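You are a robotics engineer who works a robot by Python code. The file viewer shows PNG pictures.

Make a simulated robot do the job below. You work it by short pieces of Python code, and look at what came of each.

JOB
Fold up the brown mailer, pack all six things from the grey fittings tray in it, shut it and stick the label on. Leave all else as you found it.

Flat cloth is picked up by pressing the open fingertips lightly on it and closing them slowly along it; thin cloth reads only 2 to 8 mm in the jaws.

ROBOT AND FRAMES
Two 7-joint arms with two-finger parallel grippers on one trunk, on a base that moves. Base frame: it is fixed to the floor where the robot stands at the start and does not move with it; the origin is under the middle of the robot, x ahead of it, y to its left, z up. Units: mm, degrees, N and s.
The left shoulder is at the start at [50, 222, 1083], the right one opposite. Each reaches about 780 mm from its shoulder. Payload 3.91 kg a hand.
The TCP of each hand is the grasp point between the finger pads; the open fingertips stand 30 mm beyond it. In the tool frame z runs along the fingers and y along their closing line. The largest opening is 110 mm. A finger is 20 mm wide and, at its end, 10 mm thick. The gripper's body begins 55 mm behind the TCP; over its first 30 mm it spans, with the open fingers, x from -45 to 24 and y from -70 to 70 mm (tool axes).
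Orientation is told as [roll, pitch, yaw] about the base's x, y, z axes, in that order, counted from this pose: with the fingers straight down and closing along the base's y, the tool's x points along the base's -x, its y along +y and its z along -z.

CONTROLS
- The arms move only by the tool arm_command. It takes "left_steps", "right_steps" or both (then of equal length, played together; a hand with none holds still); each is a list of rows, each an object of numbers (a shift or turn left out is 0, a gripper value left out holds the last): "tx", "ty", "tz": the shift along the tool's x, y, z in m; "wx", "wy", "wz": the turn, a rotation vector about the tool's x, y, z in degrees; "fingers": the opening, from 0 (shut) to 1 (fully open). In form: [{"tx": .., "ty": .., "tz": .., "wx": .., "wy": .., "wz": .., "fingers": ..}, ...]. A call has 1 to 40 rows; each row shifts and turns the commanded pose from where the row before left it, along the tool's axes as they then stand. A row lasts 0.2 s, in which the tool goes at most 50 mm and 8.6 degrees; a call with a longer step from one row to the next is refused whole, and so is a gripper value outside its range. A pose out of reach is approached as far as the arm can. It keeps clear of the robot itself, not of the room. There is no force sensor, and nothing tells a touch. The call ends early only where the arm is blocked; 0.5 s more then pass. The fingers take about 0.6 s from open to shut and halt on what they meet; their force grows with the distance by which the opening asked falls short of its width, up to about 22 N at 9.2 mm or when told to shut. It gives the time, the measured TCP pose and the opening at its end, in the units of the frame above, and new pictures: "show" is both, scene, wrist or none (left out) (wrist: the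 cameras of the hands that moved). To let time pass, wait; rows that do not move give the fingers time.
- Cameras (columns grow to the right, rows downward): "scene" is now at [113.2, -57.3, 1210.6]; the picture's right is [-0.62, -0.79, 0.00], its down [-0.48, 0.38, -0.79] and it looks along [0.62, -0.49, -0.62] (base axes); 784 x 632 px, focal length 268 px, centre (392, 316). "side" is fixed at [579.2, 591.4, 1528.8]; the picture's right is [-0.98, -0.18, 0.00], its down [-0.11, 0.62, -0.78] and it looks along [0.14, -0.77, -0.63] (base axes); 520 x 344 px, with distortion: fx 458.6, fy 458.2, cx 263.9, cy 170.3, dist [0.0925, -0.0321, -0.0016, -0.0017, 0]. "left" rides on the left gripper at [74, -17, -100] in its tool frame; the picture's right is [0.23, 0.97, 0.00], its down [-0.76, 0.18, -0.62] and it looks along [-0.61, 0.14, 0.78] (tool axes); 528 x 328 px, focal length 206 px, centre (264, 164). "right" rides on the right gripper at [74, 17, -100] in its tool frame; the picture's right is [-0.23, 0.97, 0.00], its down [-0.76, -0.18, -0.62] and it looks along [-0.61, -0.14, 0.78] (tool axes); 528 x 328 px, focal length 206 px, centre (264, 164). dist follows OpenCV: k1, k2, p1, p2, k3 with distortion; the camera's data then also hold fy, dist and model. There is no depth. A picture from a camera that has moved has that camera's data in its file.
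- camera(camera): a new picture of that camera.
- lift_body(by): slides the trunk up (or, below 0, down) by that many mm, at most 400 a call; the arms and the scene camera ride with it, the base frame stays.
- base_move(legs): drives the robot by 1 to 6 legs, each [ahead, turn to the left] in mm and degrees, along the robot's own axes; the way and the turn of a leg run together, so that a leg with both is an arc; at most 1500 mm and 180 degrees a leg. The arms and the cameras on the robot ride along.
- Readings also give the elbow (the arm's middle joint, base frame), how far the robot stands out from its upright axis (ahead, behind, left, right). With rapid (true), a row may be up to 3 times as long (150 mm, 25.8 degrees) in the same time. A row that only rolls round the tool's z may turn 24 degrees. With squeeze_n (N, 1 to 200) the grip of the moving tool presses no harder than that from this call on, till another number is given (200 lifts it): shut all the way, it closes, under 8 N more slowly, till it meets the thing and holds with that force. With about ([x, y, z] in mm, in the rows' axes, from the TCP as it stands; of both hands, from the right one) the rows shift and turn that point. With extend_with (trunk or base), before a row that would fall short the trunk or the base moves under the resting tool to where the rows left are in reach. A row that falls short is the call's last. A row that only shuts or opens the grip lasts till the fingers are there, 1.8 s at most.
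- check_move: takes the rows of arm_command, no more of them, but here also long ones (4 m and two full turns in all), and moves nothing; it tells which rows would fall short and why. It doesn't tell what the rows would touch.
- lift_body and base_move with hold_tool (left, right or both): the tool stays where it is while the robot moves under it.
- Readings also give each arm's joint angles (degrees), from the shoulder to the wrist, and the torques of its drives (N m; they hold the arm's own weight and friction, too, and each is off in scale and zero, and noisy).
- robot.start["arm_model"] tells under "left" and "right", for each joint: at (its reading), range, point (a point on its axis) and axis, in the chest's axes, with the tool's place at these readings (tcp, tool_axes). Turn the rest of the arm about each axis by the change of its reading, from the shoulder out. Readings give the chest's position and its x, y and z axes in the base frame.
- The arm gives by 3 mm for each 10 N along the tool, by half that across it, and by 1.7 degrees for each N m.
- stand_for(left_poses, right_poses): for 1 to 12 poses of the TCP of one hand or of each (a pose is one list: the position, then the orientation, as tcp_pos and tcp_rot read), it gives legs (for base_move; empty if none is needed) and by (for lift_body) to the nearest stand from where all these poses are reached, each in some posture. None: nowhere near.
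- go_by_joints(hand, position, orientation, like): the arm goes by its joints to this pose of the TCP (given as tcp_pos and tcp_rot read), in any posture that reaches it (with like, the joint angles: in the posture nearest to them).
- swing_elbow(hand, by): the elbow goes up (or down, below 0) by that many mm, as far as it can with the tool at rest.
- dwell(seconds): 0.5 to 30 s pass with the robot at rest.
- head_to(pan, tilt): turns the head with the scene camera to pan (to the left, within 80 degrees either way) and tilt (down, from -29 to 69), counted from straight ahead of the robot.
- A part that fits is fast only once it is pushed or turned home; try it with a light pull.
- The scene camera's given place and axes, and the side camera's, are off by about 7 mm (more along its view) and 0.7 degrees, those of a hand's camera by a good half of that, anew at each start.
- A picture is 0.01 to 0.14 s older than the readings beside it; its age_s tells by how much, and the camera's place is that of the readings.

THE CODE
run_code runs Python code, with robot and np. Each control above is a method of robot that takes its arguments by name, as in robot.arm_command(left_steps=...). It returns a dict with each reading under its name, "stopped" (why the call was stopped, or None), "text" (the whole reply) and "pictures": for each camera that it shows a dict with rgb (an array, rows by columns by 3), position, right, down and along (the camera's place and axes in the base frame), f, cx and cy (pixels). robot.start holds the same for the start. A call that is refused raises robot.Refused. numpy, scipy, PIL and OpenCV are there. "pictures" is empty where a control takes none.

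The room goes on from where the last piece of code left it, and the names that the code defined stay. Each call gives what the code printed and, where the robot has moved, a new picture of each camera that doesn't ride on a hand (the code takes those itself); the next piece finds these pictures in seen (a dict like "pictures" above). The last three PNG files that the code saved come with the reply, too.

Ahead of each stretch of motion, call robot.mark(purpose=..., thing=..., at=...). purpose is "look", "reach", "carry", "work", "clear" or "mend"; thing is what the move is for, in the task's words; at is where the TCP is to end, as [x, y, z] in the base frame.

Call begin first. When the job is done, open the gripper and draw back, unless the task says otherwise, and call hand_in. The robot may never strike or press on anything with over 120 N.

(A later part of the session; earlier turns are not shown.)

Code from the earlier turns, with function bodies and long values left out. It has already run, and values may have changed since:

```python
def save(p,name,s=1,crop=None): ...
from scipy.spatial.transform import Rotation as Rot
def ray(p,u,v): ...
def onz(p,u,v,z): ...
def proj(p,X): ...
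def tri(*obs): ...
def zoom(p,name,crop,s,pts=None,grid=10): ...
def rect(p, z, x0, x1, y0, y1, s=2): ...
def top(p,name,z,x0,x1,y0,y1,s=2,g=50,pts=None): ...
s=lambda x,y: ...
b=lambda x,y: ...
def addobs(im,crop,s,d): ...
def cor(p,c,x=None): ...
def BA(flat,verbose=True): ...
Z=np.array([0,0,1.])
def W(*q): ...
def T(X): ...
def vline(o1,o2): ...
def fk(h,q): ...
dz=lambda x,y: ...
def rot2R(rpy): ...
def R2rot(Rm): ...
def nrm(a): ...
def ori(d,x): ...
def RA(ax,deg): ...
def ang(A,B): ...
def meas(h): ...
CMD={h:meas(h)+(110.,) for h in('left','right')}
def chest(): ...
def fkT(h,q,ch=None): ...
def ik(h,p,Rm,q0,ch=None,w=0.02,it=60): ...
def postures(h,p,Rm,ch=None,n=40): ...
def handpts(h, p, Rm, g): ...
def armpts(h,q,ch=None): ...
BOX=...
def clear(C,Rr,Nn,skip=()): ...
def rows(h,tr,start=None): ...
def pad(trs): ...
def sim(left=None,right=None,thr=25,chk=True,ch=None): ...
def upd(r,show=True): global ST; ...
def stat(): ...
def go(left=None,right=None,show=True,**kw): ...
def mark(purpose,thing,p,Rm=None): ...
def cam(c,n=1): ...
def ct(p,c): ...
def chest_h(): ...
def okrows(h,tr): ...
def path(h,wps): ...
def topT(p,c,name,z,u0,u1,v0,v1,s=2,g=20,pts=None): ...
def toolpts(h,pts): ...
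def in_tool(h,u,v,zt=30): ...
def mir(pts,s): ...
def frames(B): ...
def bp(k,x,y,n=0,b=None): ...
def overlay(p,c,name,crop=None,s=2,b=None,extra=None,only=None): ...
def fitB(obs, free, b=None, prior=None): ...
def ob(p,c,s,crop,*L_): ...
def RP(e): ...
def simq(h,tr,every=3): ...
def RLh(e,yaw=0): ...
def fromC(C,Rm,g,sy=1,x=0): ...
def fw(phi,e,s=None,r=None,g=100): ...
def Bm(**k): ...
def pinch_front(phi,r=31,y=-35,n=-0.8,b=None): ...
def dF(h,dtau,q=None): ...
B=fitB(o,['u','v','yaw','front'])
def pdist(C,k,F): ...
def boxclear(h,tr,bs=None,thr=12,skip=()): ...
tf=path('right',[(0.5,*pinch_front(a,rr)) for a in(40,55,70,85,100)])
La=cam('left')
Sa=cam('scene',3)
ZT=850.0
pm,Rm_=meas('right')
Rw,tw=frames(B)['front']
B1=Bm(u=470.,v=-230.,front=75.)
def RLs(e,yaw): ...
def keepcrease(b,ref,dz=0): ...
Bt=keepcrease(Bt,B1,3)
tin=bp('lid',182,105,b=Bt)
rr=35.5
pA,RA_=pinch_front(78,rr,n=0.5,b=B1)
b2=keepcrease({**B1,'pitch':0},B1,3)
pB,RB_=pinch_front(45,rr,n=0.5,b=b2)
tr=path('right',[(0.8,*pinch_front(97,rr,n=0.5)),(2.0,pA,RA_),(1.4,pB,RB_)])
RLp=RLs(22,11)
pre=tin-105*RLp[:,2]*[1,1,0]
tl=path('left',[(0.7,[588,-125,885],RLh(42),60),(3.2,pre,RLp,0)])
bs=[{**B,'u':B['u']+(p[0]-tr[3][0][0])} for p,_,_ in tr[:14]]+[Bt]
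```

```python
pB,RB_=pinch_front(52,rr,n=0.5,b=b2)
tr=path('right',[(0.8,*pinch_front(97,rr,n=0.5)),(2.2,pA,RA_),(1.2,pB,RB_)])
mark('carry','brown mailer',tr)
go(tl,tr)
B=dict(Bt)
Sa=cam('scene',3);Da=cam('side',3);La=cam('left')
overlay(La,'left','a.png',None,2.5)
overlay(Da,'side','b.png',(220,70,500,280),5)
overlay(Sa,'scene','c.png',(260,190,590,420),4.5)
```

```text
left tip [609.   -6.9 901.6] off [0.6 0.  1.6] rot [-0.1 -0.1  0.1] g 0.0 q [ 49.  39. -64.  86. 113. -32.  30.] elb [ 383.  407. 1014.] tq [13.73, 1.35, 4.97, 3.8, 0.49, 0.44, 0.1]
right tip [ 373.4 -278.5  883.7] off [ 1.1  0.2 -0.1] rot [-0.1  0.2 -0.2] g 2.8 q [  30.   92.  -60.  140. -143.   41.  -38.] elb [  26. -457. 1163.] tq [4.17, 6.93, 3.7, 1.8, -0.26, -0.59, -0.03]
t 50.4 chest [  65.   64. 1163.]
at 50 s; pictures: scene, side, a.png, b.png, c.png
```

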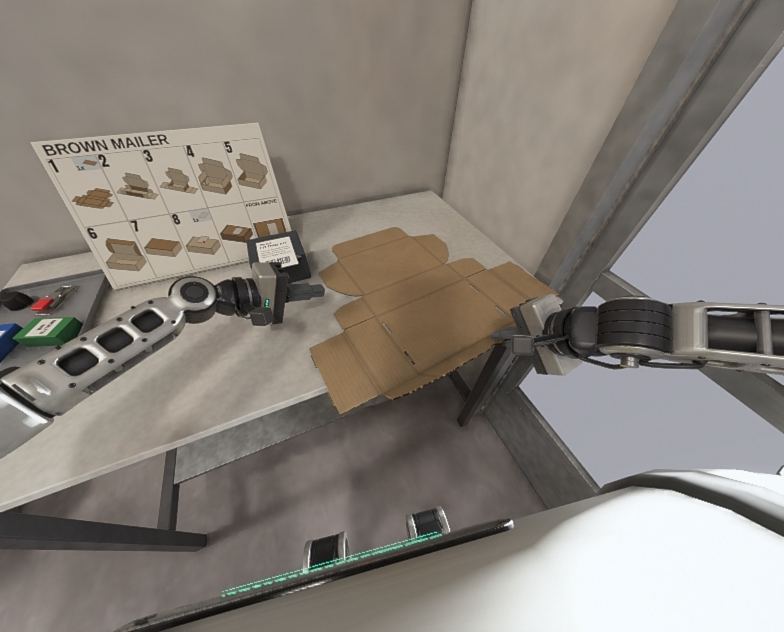

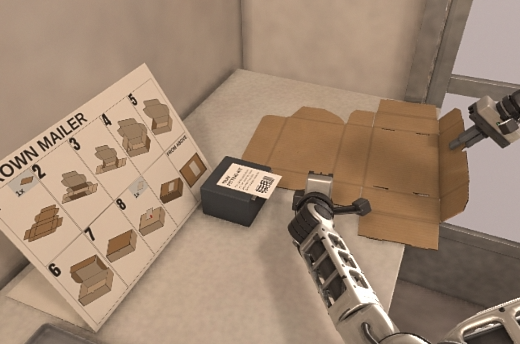

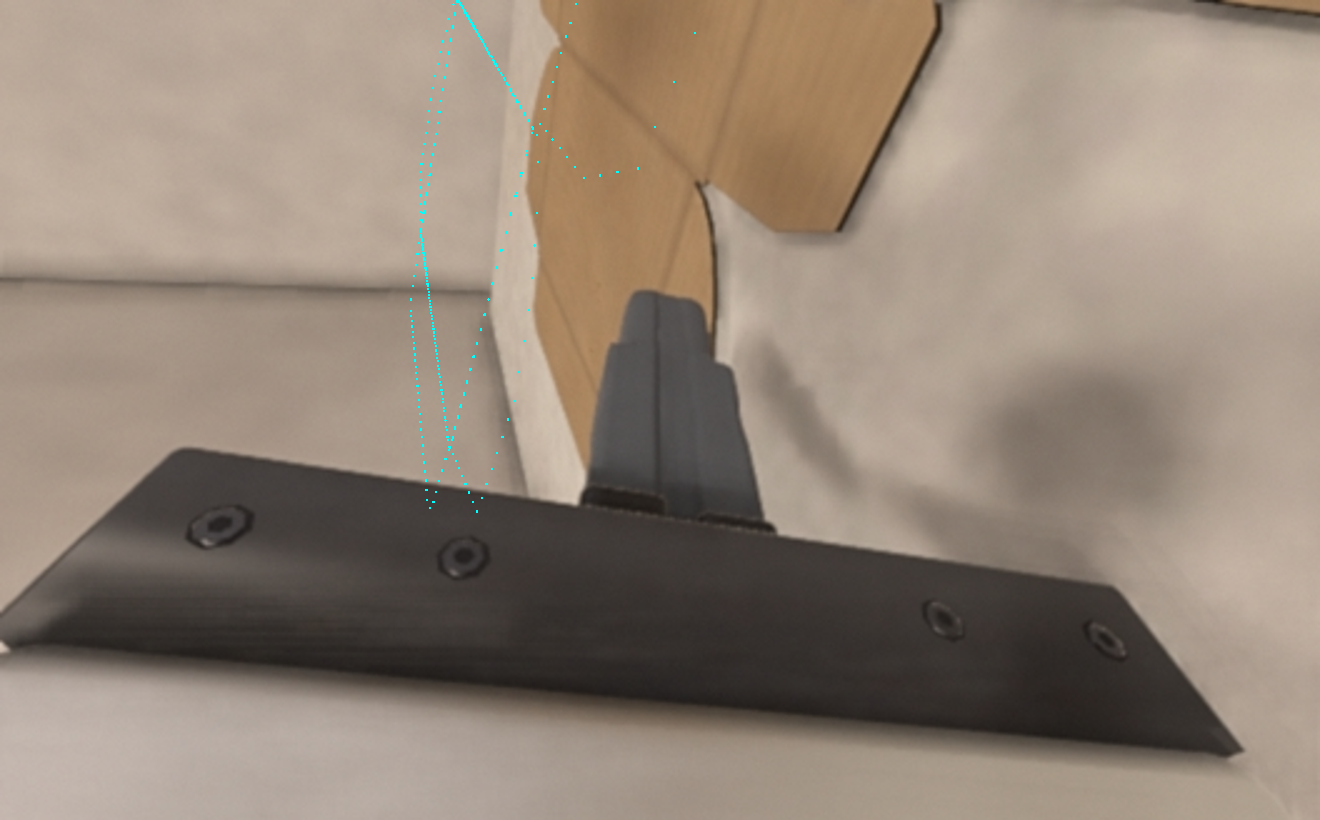

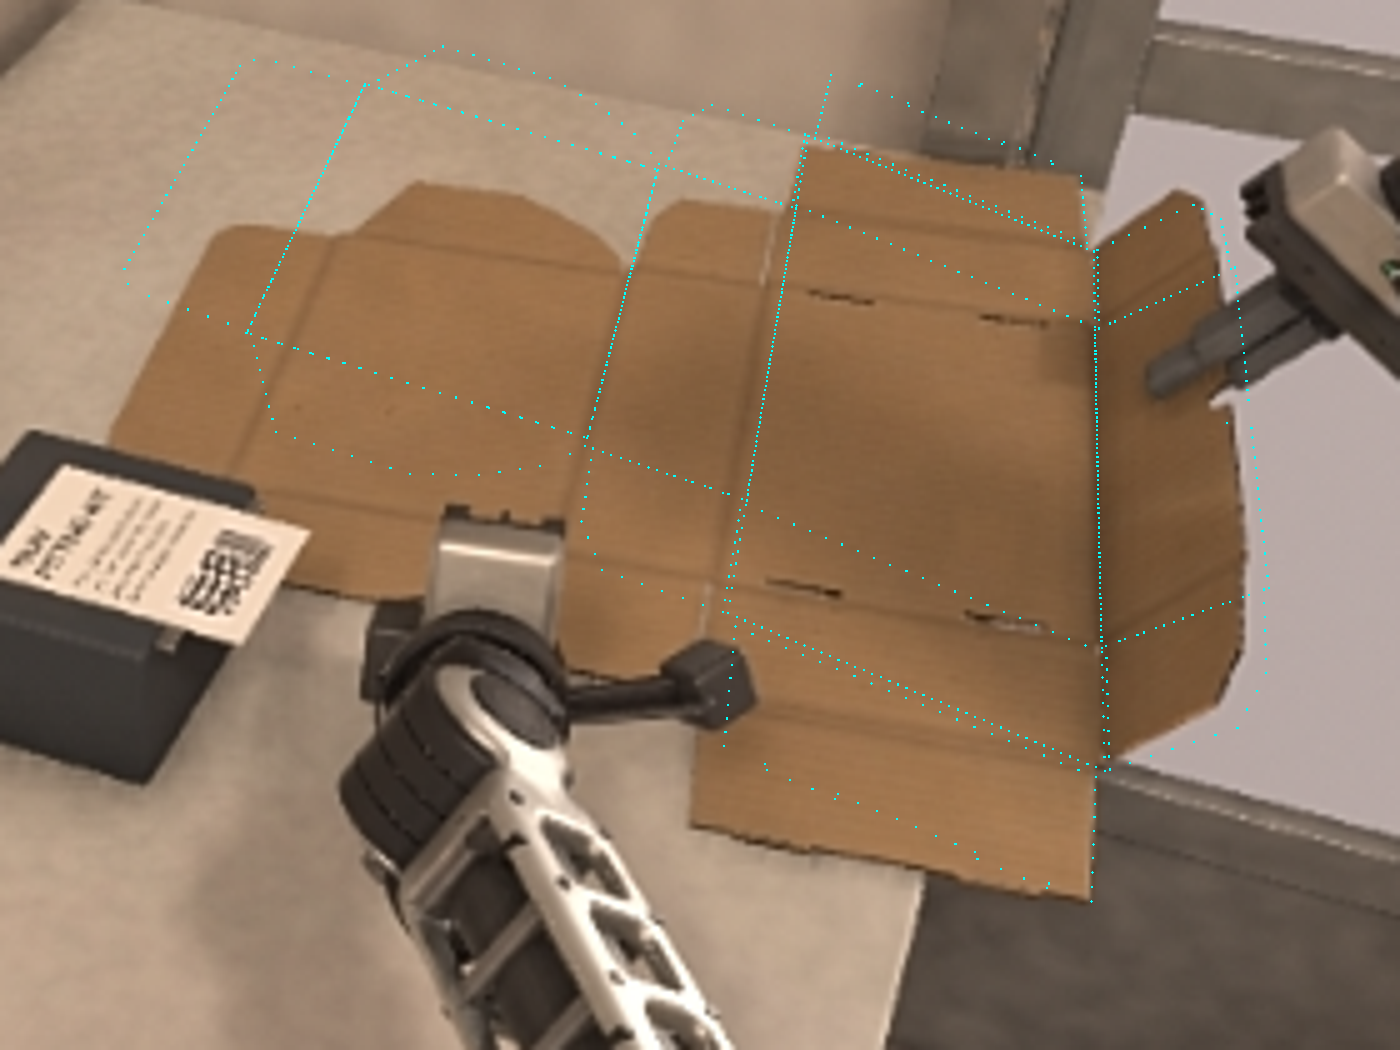

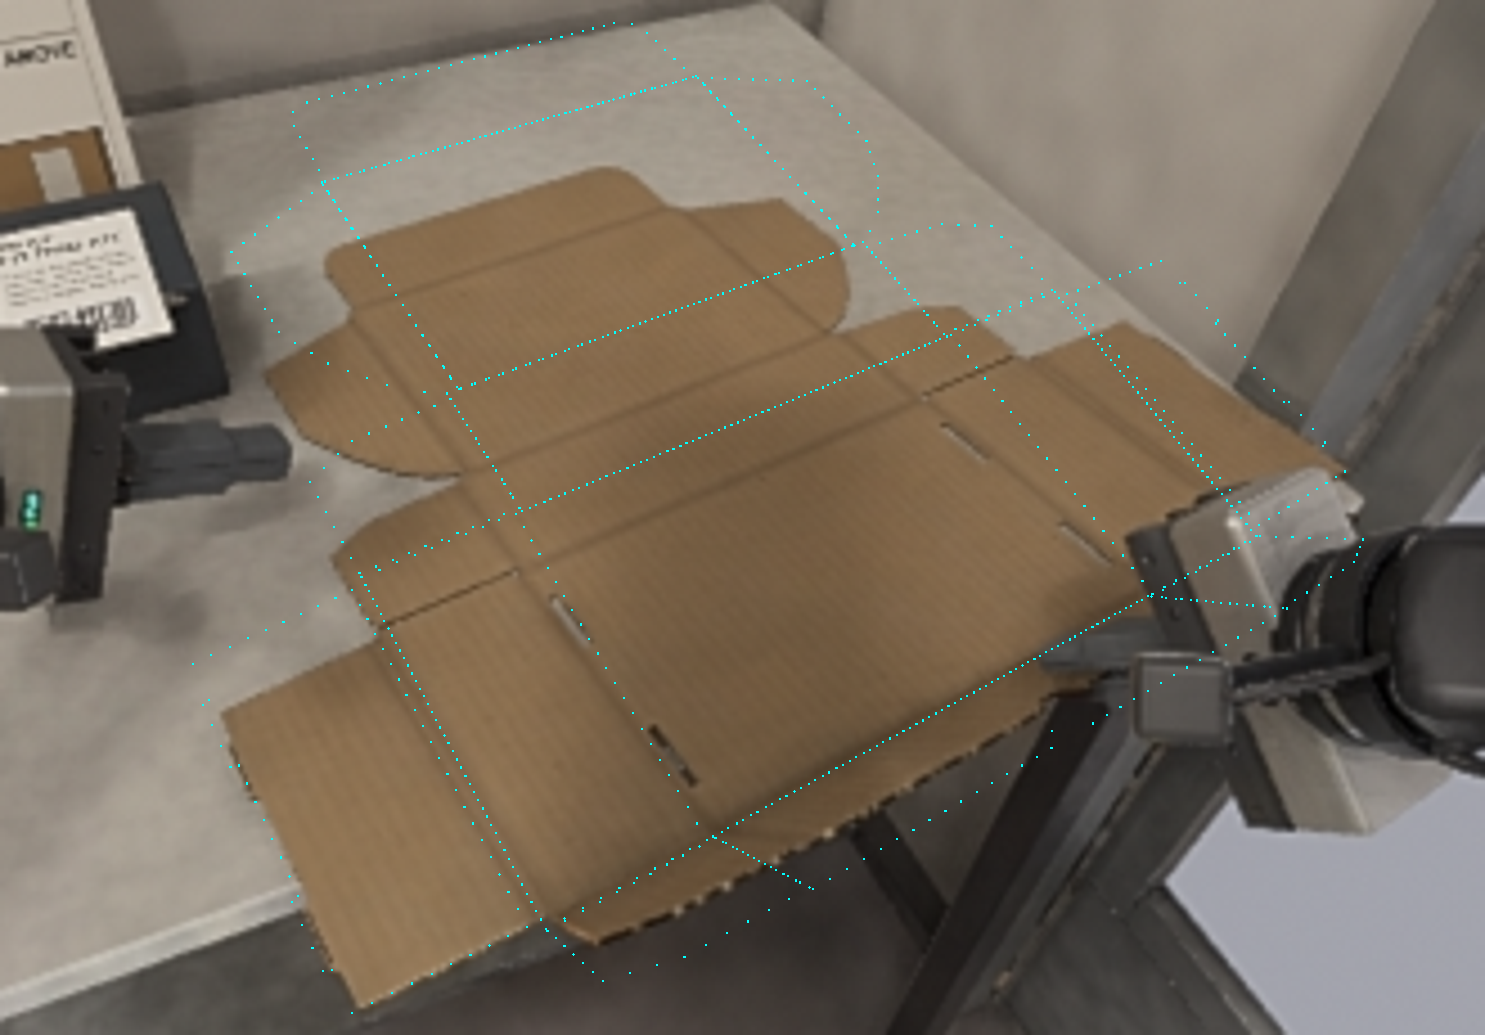

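```python
B={**B1,'front':52.}
o=ob(Sa,'scene',4.5,(260,190),(360,1008,'inL',-75,278),(221,714,'inL',75,278),(598,943,'efL',-136,202),(1344,468,'inR',-75,-278),(1122,322,'inR',75,-278),(780,198,'dR',284,-180),(266,376,'dL',284,180),(517,572,'base',83,125),(921,398,'base',83,-125),(331,557,'ebL',136,202))
o+=ob(Da,'side',5,(220,70),(1090,900,'inL',-75,278),(690,825,'inL',75,278),(1218,701,'efL',-136,202),(1176,189,'efR',-136,-202),(807,149,'inR',75,-278),(417,181,'dR',284,-180))
o+=ob(La,'left',2.5,(0,0),(840,230,'ebL',136,202),(700,183,'back',155.5,120))
B=fitB(o,['u','v','z','yaw','pitch','roll','front','back'],prior=dict(back=.1))
def about(p,Rm,o_,ax,deg):
    Q=RA(ax,deg);return np.array(o_)+Q@(p-np.array(o_)),Q@Rm
def setB(b,Rm,t):
    b=dict(b);e=Rot.from_matrix(Rm).as_euler('ZYX',degrees=True);b.update(u=t[0],v=t[1],z=t[2],yaw=e[0],pitch=-e[1],roll=e[2]);return b
def tipped(b,deg,ue=417.5):
    Rm,t=frames(b)['base'];t,Rm=about(t,Rm,[ue,0,850],[0,-1,0],deg);return setB(b,Rm,t)
Bf={**B,'z':853.,'pitch':0.,'roll':0.}
for a in(0,10,20):print(a,pinch_front(52+a*.7,rr,n=0.5,b=tipped(Bf,a))[0],bp('lid',182,105,b=tipped(Bf,a)))
print(CMD['right'][0])
```

```text
{'u': 471.9, 'v': -232.9, 'z': 853.4, 'yaw': 7.9, 'pitch': -1.9, 'roll': -0.2, 'front': 51.0, 'back': 2.2} res [0.1 1.3 0.3 0.1 0.3 0.7 0.6 1.  0.8 1.4 0.8 0.7 0.6 1.  1.1 0.8 1.5 0.8]
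0 [ 374.2  -281.75  881.28] [ 637.67 -103.91  856.83]
10 [ 372.52 -281.26  876.28] [ 633.14 -103.91  894.96]
20 [ 371.58 -280.73  871.21] [ 622.05 -103.91  931.72]
[ 372.25 -278.73  883.78]
at 50 s; pictures: none, as the robot has not moved
```

```python
Rw,tw=frames(B)['front'];gl=Rw.T@(CMD['right'][0]-tw);print(gl)
def held(b,gl=None,k='front'):
    Rw,tw=frames(b)[k];return tw+Rw@(GL if gl is None else gl),Rw@ori([1,0,0],[0,1,0])
GL=gl
Bt={**tipped(Bf,19),'front':65.,'back':-5.}
tr=path('right',[(1.4,*held(Bt))]);print(tr[-1][0])
mark('work','brown mailer',tr)
go(right=tr)
B=dict(Bt)
Sa=cam('scene',3);Da=cam('side',3);La=cam('left')
overlay(La,'left','a.png',None,2.5)
overlay(Da,'side','b.png',(220,70,500,280),5)
overlay(Sa,'scene','c.png',(260,190,590,420),4.5)
```

```text
[-117.87  -31.83   -1.75]
[ 369.24 -277.96  870.16]
left tip [608.7  -7.1 901.9] off [ 0.3 -0.1  1.9] rot [-0.1 -0.1  0.1] g 0.0 q [ 51.  40. -65.  86. 114. -31.  30.] elb [ 380.  405. 1014.] tq [13.59, 2.25, 5.1, 3.48, 0.33, 0.43, 0.11]
right tip [ 369.8 -277.4  873.9] off [0.6 0.6 3.7] rot [ 0.3 -0.3 -0. ] g 2.8 q [  51.   93.  -88.  141. -164.   38.  -26.] elb [  15. -458. 1159.] tq [1.89, 4.26, 1.61, 1.94, 0.02, 0.11, -0.32]
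t 53.8 chest [  65.   65. 1160.]
at 54 s; pictures: scene, side, a.png, b.png, c.png
```

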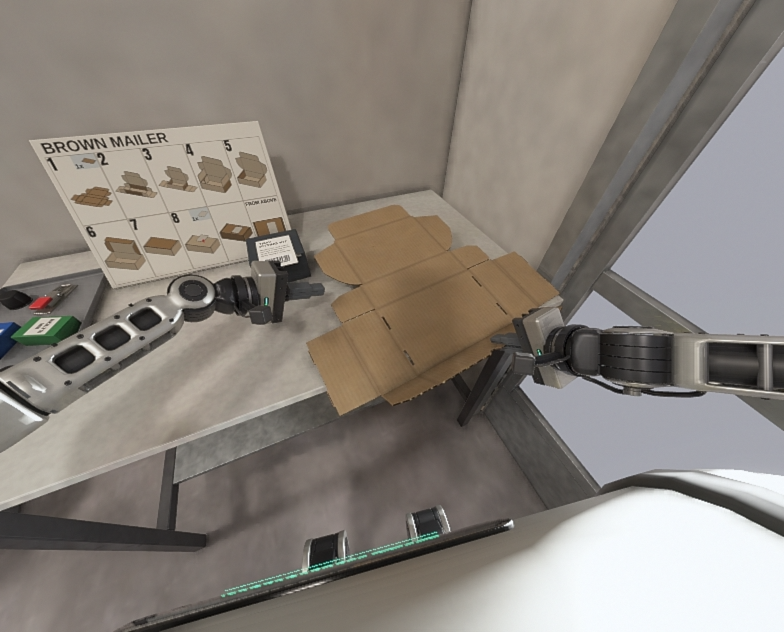

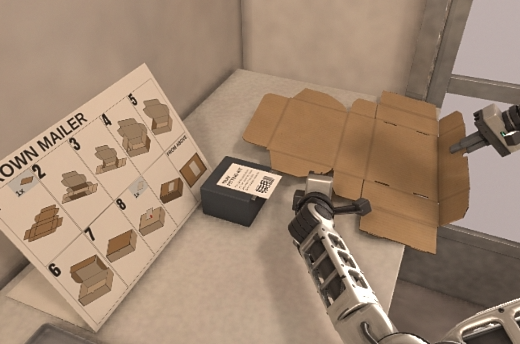

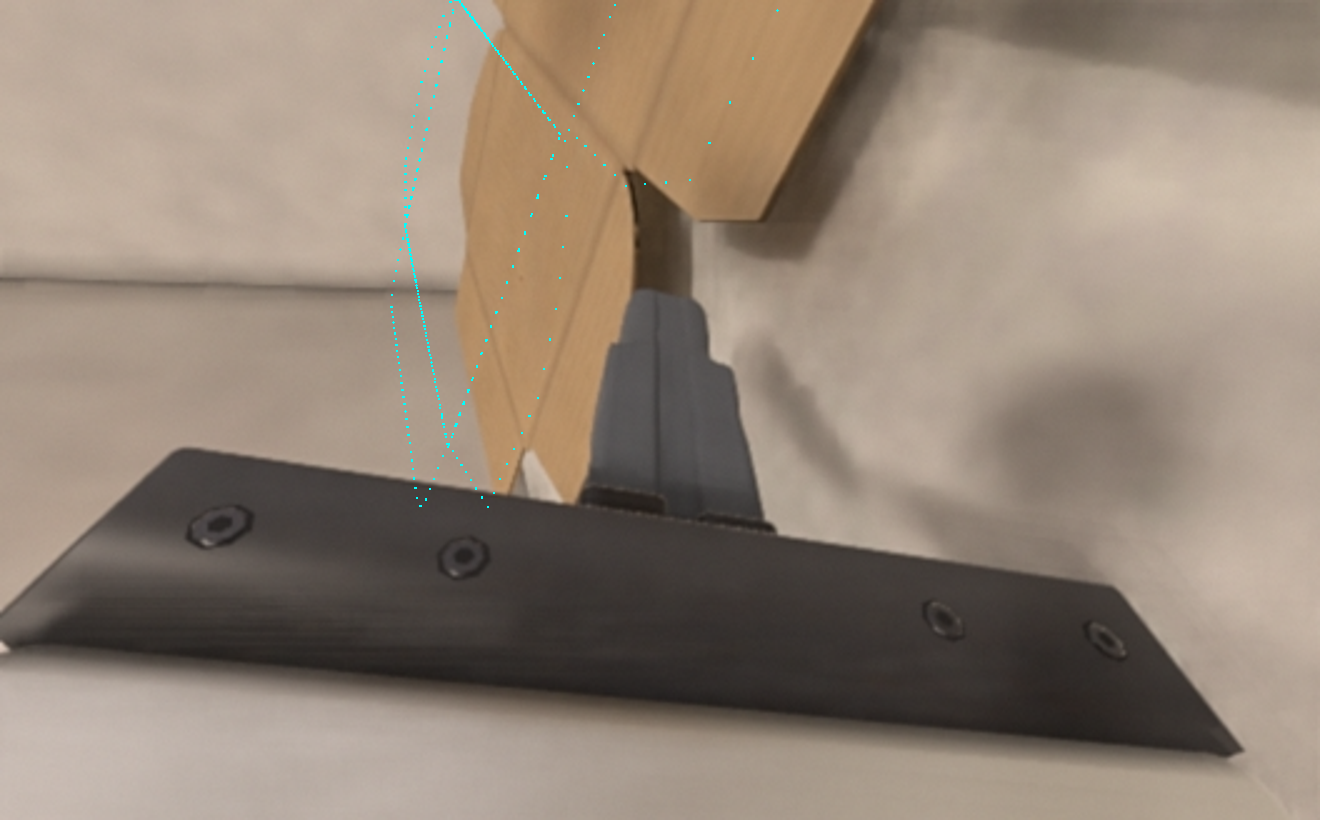

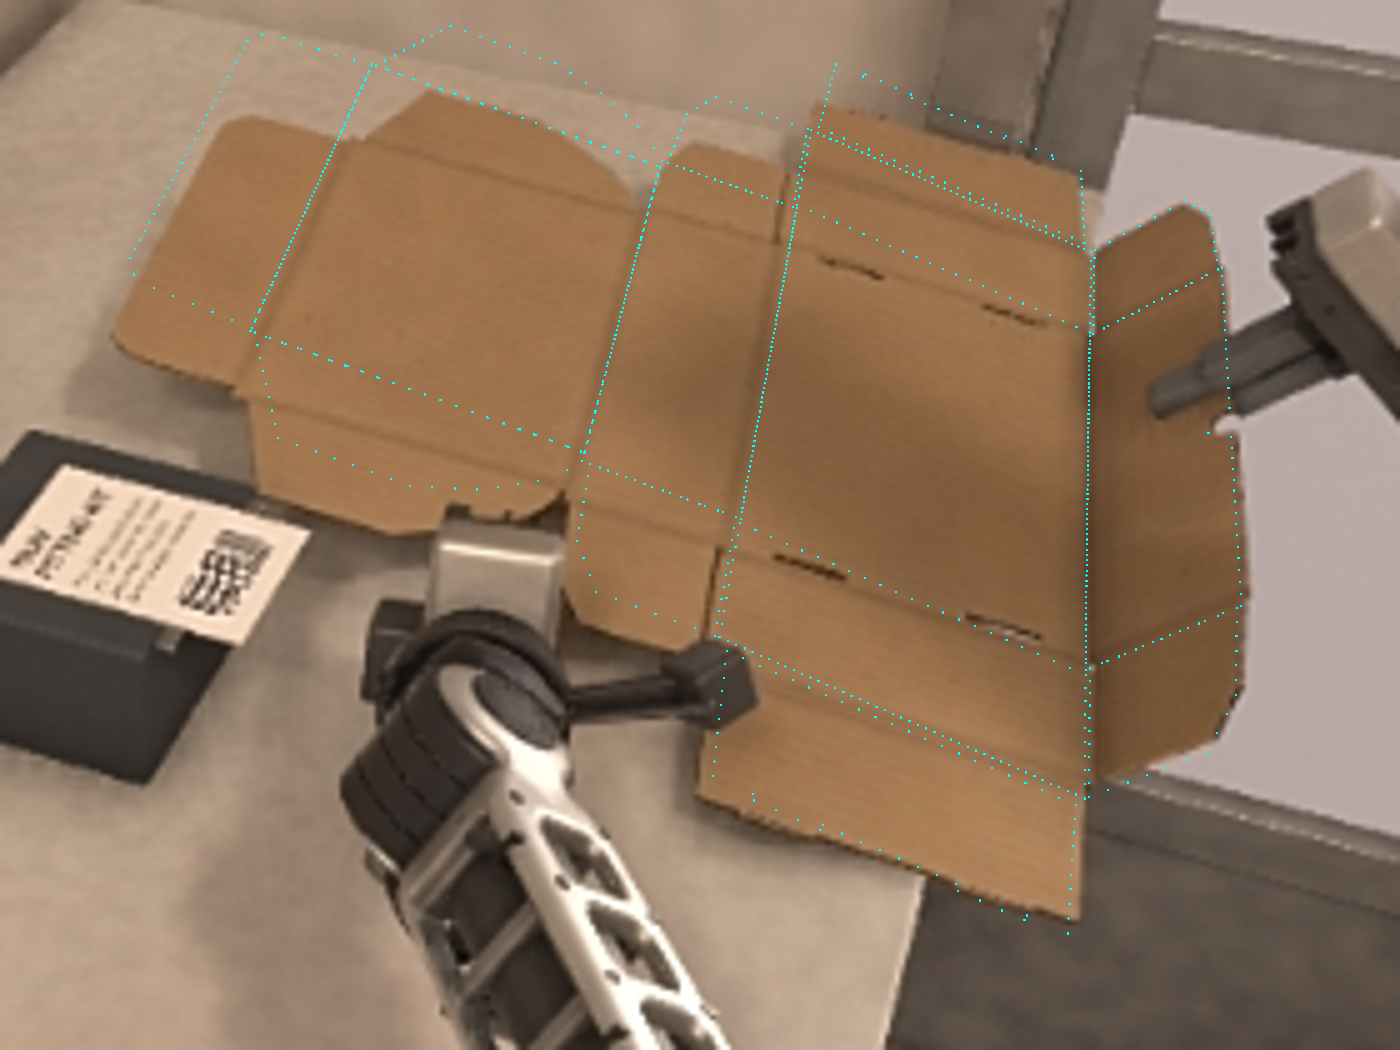

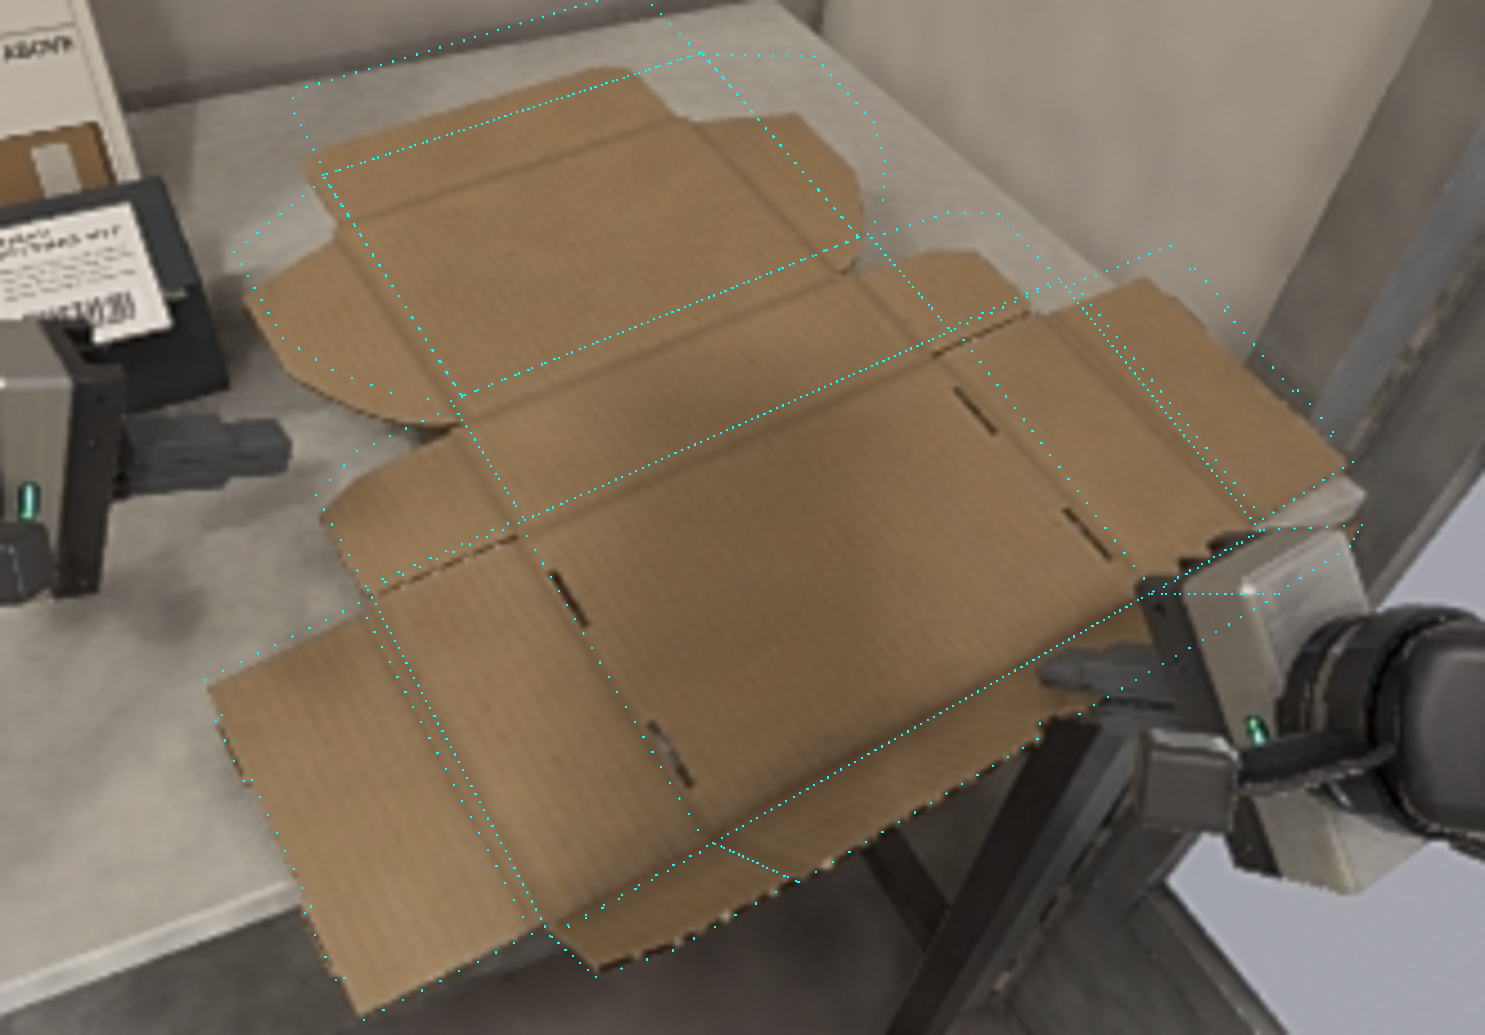

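```python
o=ob(Sa,'scene',4.5,(260,190),(360,1014,'inL',-75,278),(207,690,'inL',75,278),(600,968,'efL',-136,202),(1351,462,'inR',-75,-278),(1146,278,'inR',75,-278),(796,113,'dR',284,-180),(243,302,'dL',284,180),(519,537,'base',83,125),(932,355,'base',83,-125),(320,516,'ebL',136,202))
o+=ob(Da,'side',5,(220,70),(1079,921,'inL',-75,278),(697,797,'inL',75,278),(1220,737,'efL',-136,202),(1185,202,'efR',-136,-202),(820,101,'inR',75,-278),(429,92,'dR',284,-180),(257,495,'dL',284,180))
o+=ob(La,'left',2.5,(0,0),(763,219,'ebL',136,202),(626,169,'back',155.5,120))
B=fitB(o,['u','v','z','yaw','pitch','roll','front','back','lid'],prior=dict(back=.1,lid=.1))
p,Rm,_=CMD['right']
tr=path('right',[(0.8,p+[0.5,0,-4.5],RA([0,1,0],1)@RA([1,0,0],-.6)@Rm)])
mark('work','brown mailer',tr)
go(right=tr)
B=tipped(B,6)
Sa=cam('scene',3);Da=cam('side',3);La=cam('left')
overlay(La,'left','a.png',None,2.5)
overlay(Da,'side','b.png',(220,70,500,280),5)
```

```text
{'u': 470.8, 'v': -231.9, 'z': 863.6, 'yaw': 7.9, 'pitch': 9.5, 'roll': -1.5, 'front': 54.9, 'back': -3.1, 'lid': 3.4} res [0.4 0.3 0.6 0.3 0.4 0.3 0.5 0.  0.4 1.  0.6 0.3 0.4 0.8 0.8 0.3 0.2 1.  1. ]
left tip [608.4  -6.6 902. ] off [0.  0.3 2. ] rot [-0.1 -0.1  0.1] g 0.0 q [ 51.  40. -65.  86. 114. -31.  31.] elb [ 379.  411. 1014.] tq [13.3, 1.72, 5.66, 3.52, 0.5, 0.39, 0.07]
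right tip [ 370.3 -277.6  871.5] off [0.6 0.4 5.8] rot [-0.1 -1.4 -0.1] g 2.9 q [  51.   92.  -89.  141. -166.   39.  -25.] elb [  20. -457. 1153.] tq [0.64, 3.82, 0.5, 0.43, 0.28, 0.49, -0.2]
t 55.0 chest [  65.   64. 1158.]
at 55 s; pictures: scene, side, a.png, b.png
```

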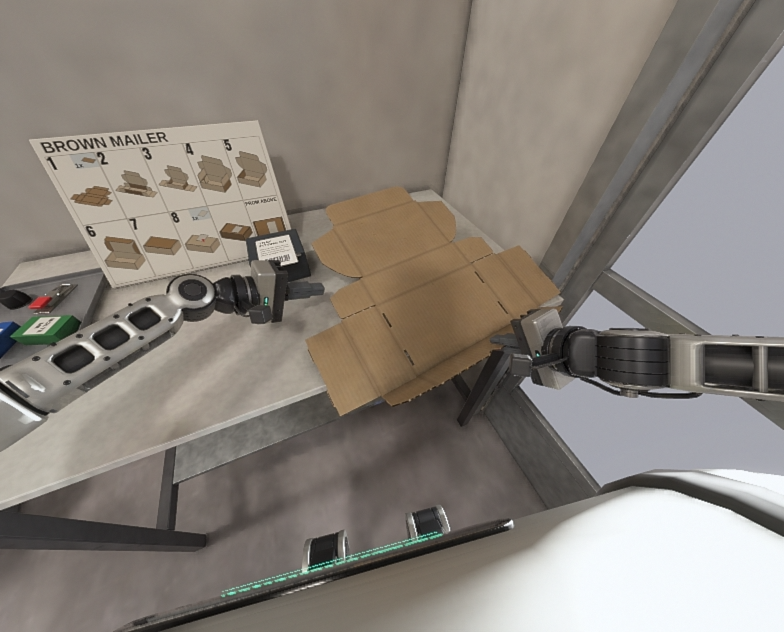

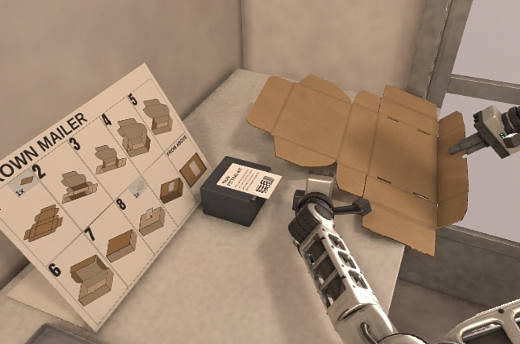

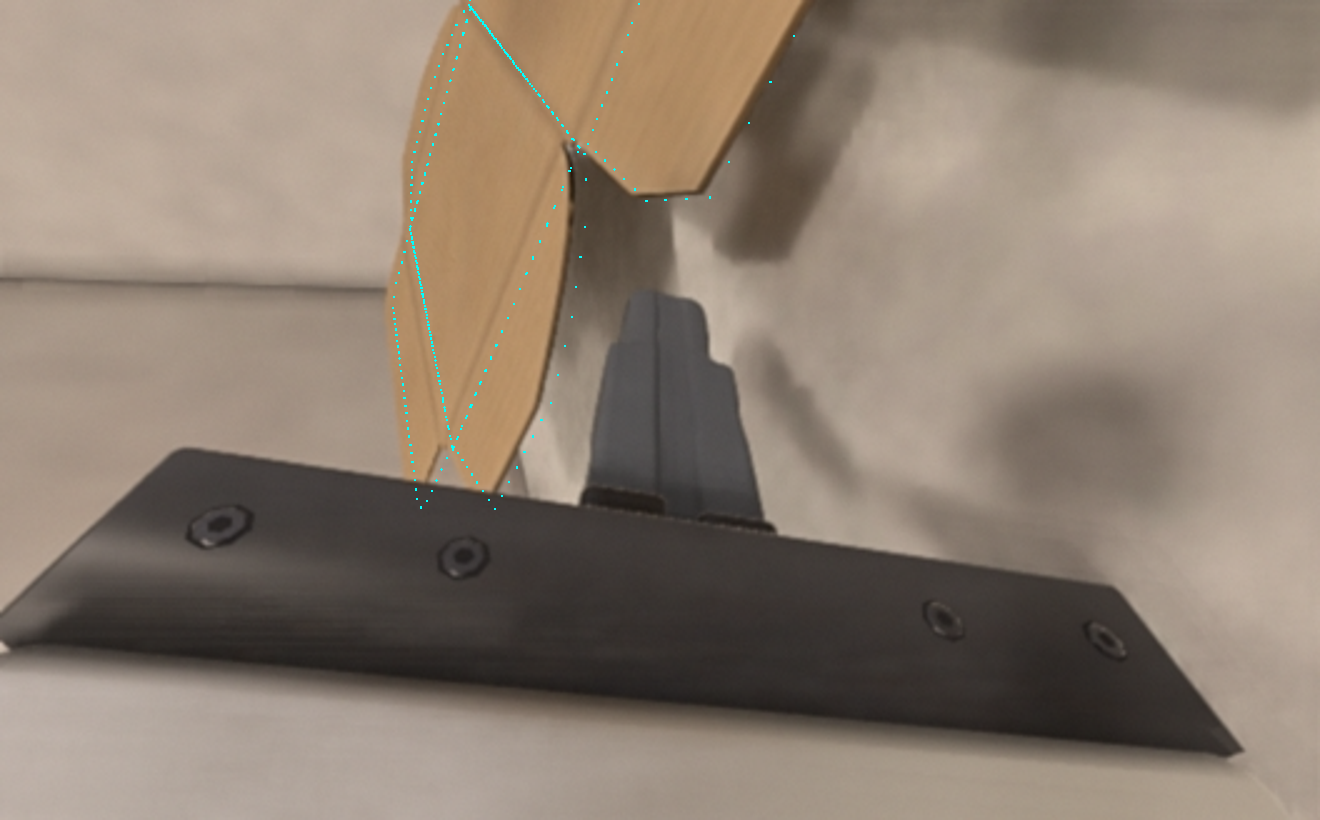

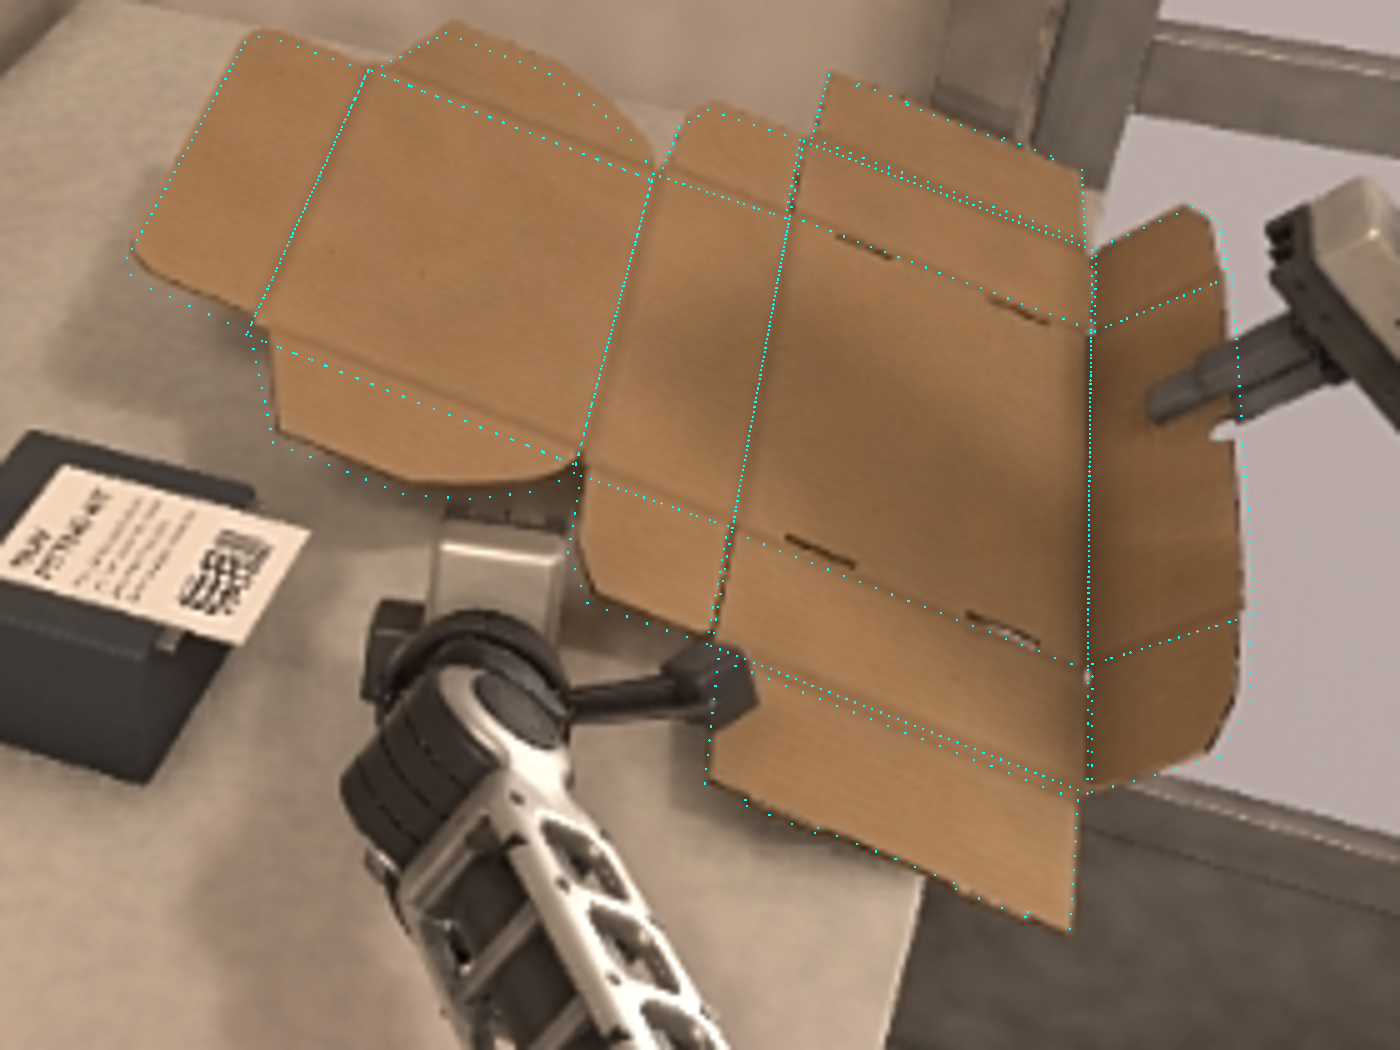

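```python
B=fitB(ob(Da,'side',5,(220,70),(1070,931,'inL',-75,278),(708,777,'inL',75,278),(1208,751,'efL',-136,202),(1185,204,'efR',-136,-202),(829,72,'inR',75,-278),(453,19,'dR',284,-180),(279,430,'dL',284,180))+ob(La,'left',2.5,(0,0),(703,192,'ebL',136,202),(565,143,'back',155.5,120)),['u','v','z','yaw','pitch','roll','front','back'],prior=dict(back=.3))
tin=bp('lid',184,106);print(tin);tin[2]=888
tl=path('left',[(0.5,pre*.75+tin*.25-[0,0,4],RLp),(1.0,tin,RLp)])
boxclear('left',tl);sim(left=tl,chk=False)
mark('reach','brown mailer: lid and back wall',tl)
go(left=tl,show=False)
Bf={**B,'u':472.,'v':-233.,'yaw':7.9,'z':853.,'pitch':0.,'roll':0.,'front':68.,'back':20.,'lid':3.}
pH,RH=held(Bf)
tr=path('right',[(1.4,pH,RH,0),(0.6,None,None,50)])
mark('clear','brown mailer: front wall',tr)
go(right=tr)
B=dict(Bf)
Sa=cam('scene',3);Da=cam('side',3);Ra=cam('right')
overlay(Ra,'right','a.png',None,2.5)
overlay(Da,'side','b.png',(220,70,500,280),5)
overlay(Sa,'scene','c.png',(260,190,590,420),4.5)
```

```text
{'u': 468.8, 'v': -230.9, 'z': 869.5, 'yaw': 8.3, 'pitch': 17.0, 'roll': -2.5, 'front': 63.2, 'back': -2.6} res [0.5 1.2 0.3 0.6 0.2 0.4 0.2 1.3 1.4]
[ 629.75 -100.57  916.16]
left vs box {('dL', 'finger'): (-4.1, 7), ('lid', 'finger'): (8.4, 7), ('dL', 'body'): (7.8, 7)}
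n 8 near {('left', 'table', 'body'): (np.float64(8.0), 7)} hands (np.float64(267.3), 'cam', 'cam', 7)
left q [ 56.  23. -69.  70. 111. -30.  32.] elbow [ 409.  321. 1006.] max step 17 0.0
left tip [ 630.  -100.7  888.3] off [ 0.3 -0.1  0.3] rot [-0.1 -0.   0. ] g 0.0 q [ 55.  22. -68.  70. 109. -30.  32.] elb [ 408.  318. 1007.] tq [15.5, -0.93, 5.12, 4.18, 0.43, 0.57, 0.09]
right tip [ 382.1 -278.5  885.3] off [ 1.9 -0.6 -0.3] rot [0.1 0.  0. ] g 50.1 q [  62.   82.  -77.  133. -116.   64.  -53.] elb [  72. -464. 1134.] tq [6.1, 2.7, 4.43, 1.38, -0.19, -0.27, 0.04]
t 59.4 chest [  66.   65. 1159.]
at 59 s; pictures: scene, side, a.png, b.png, c.png
```

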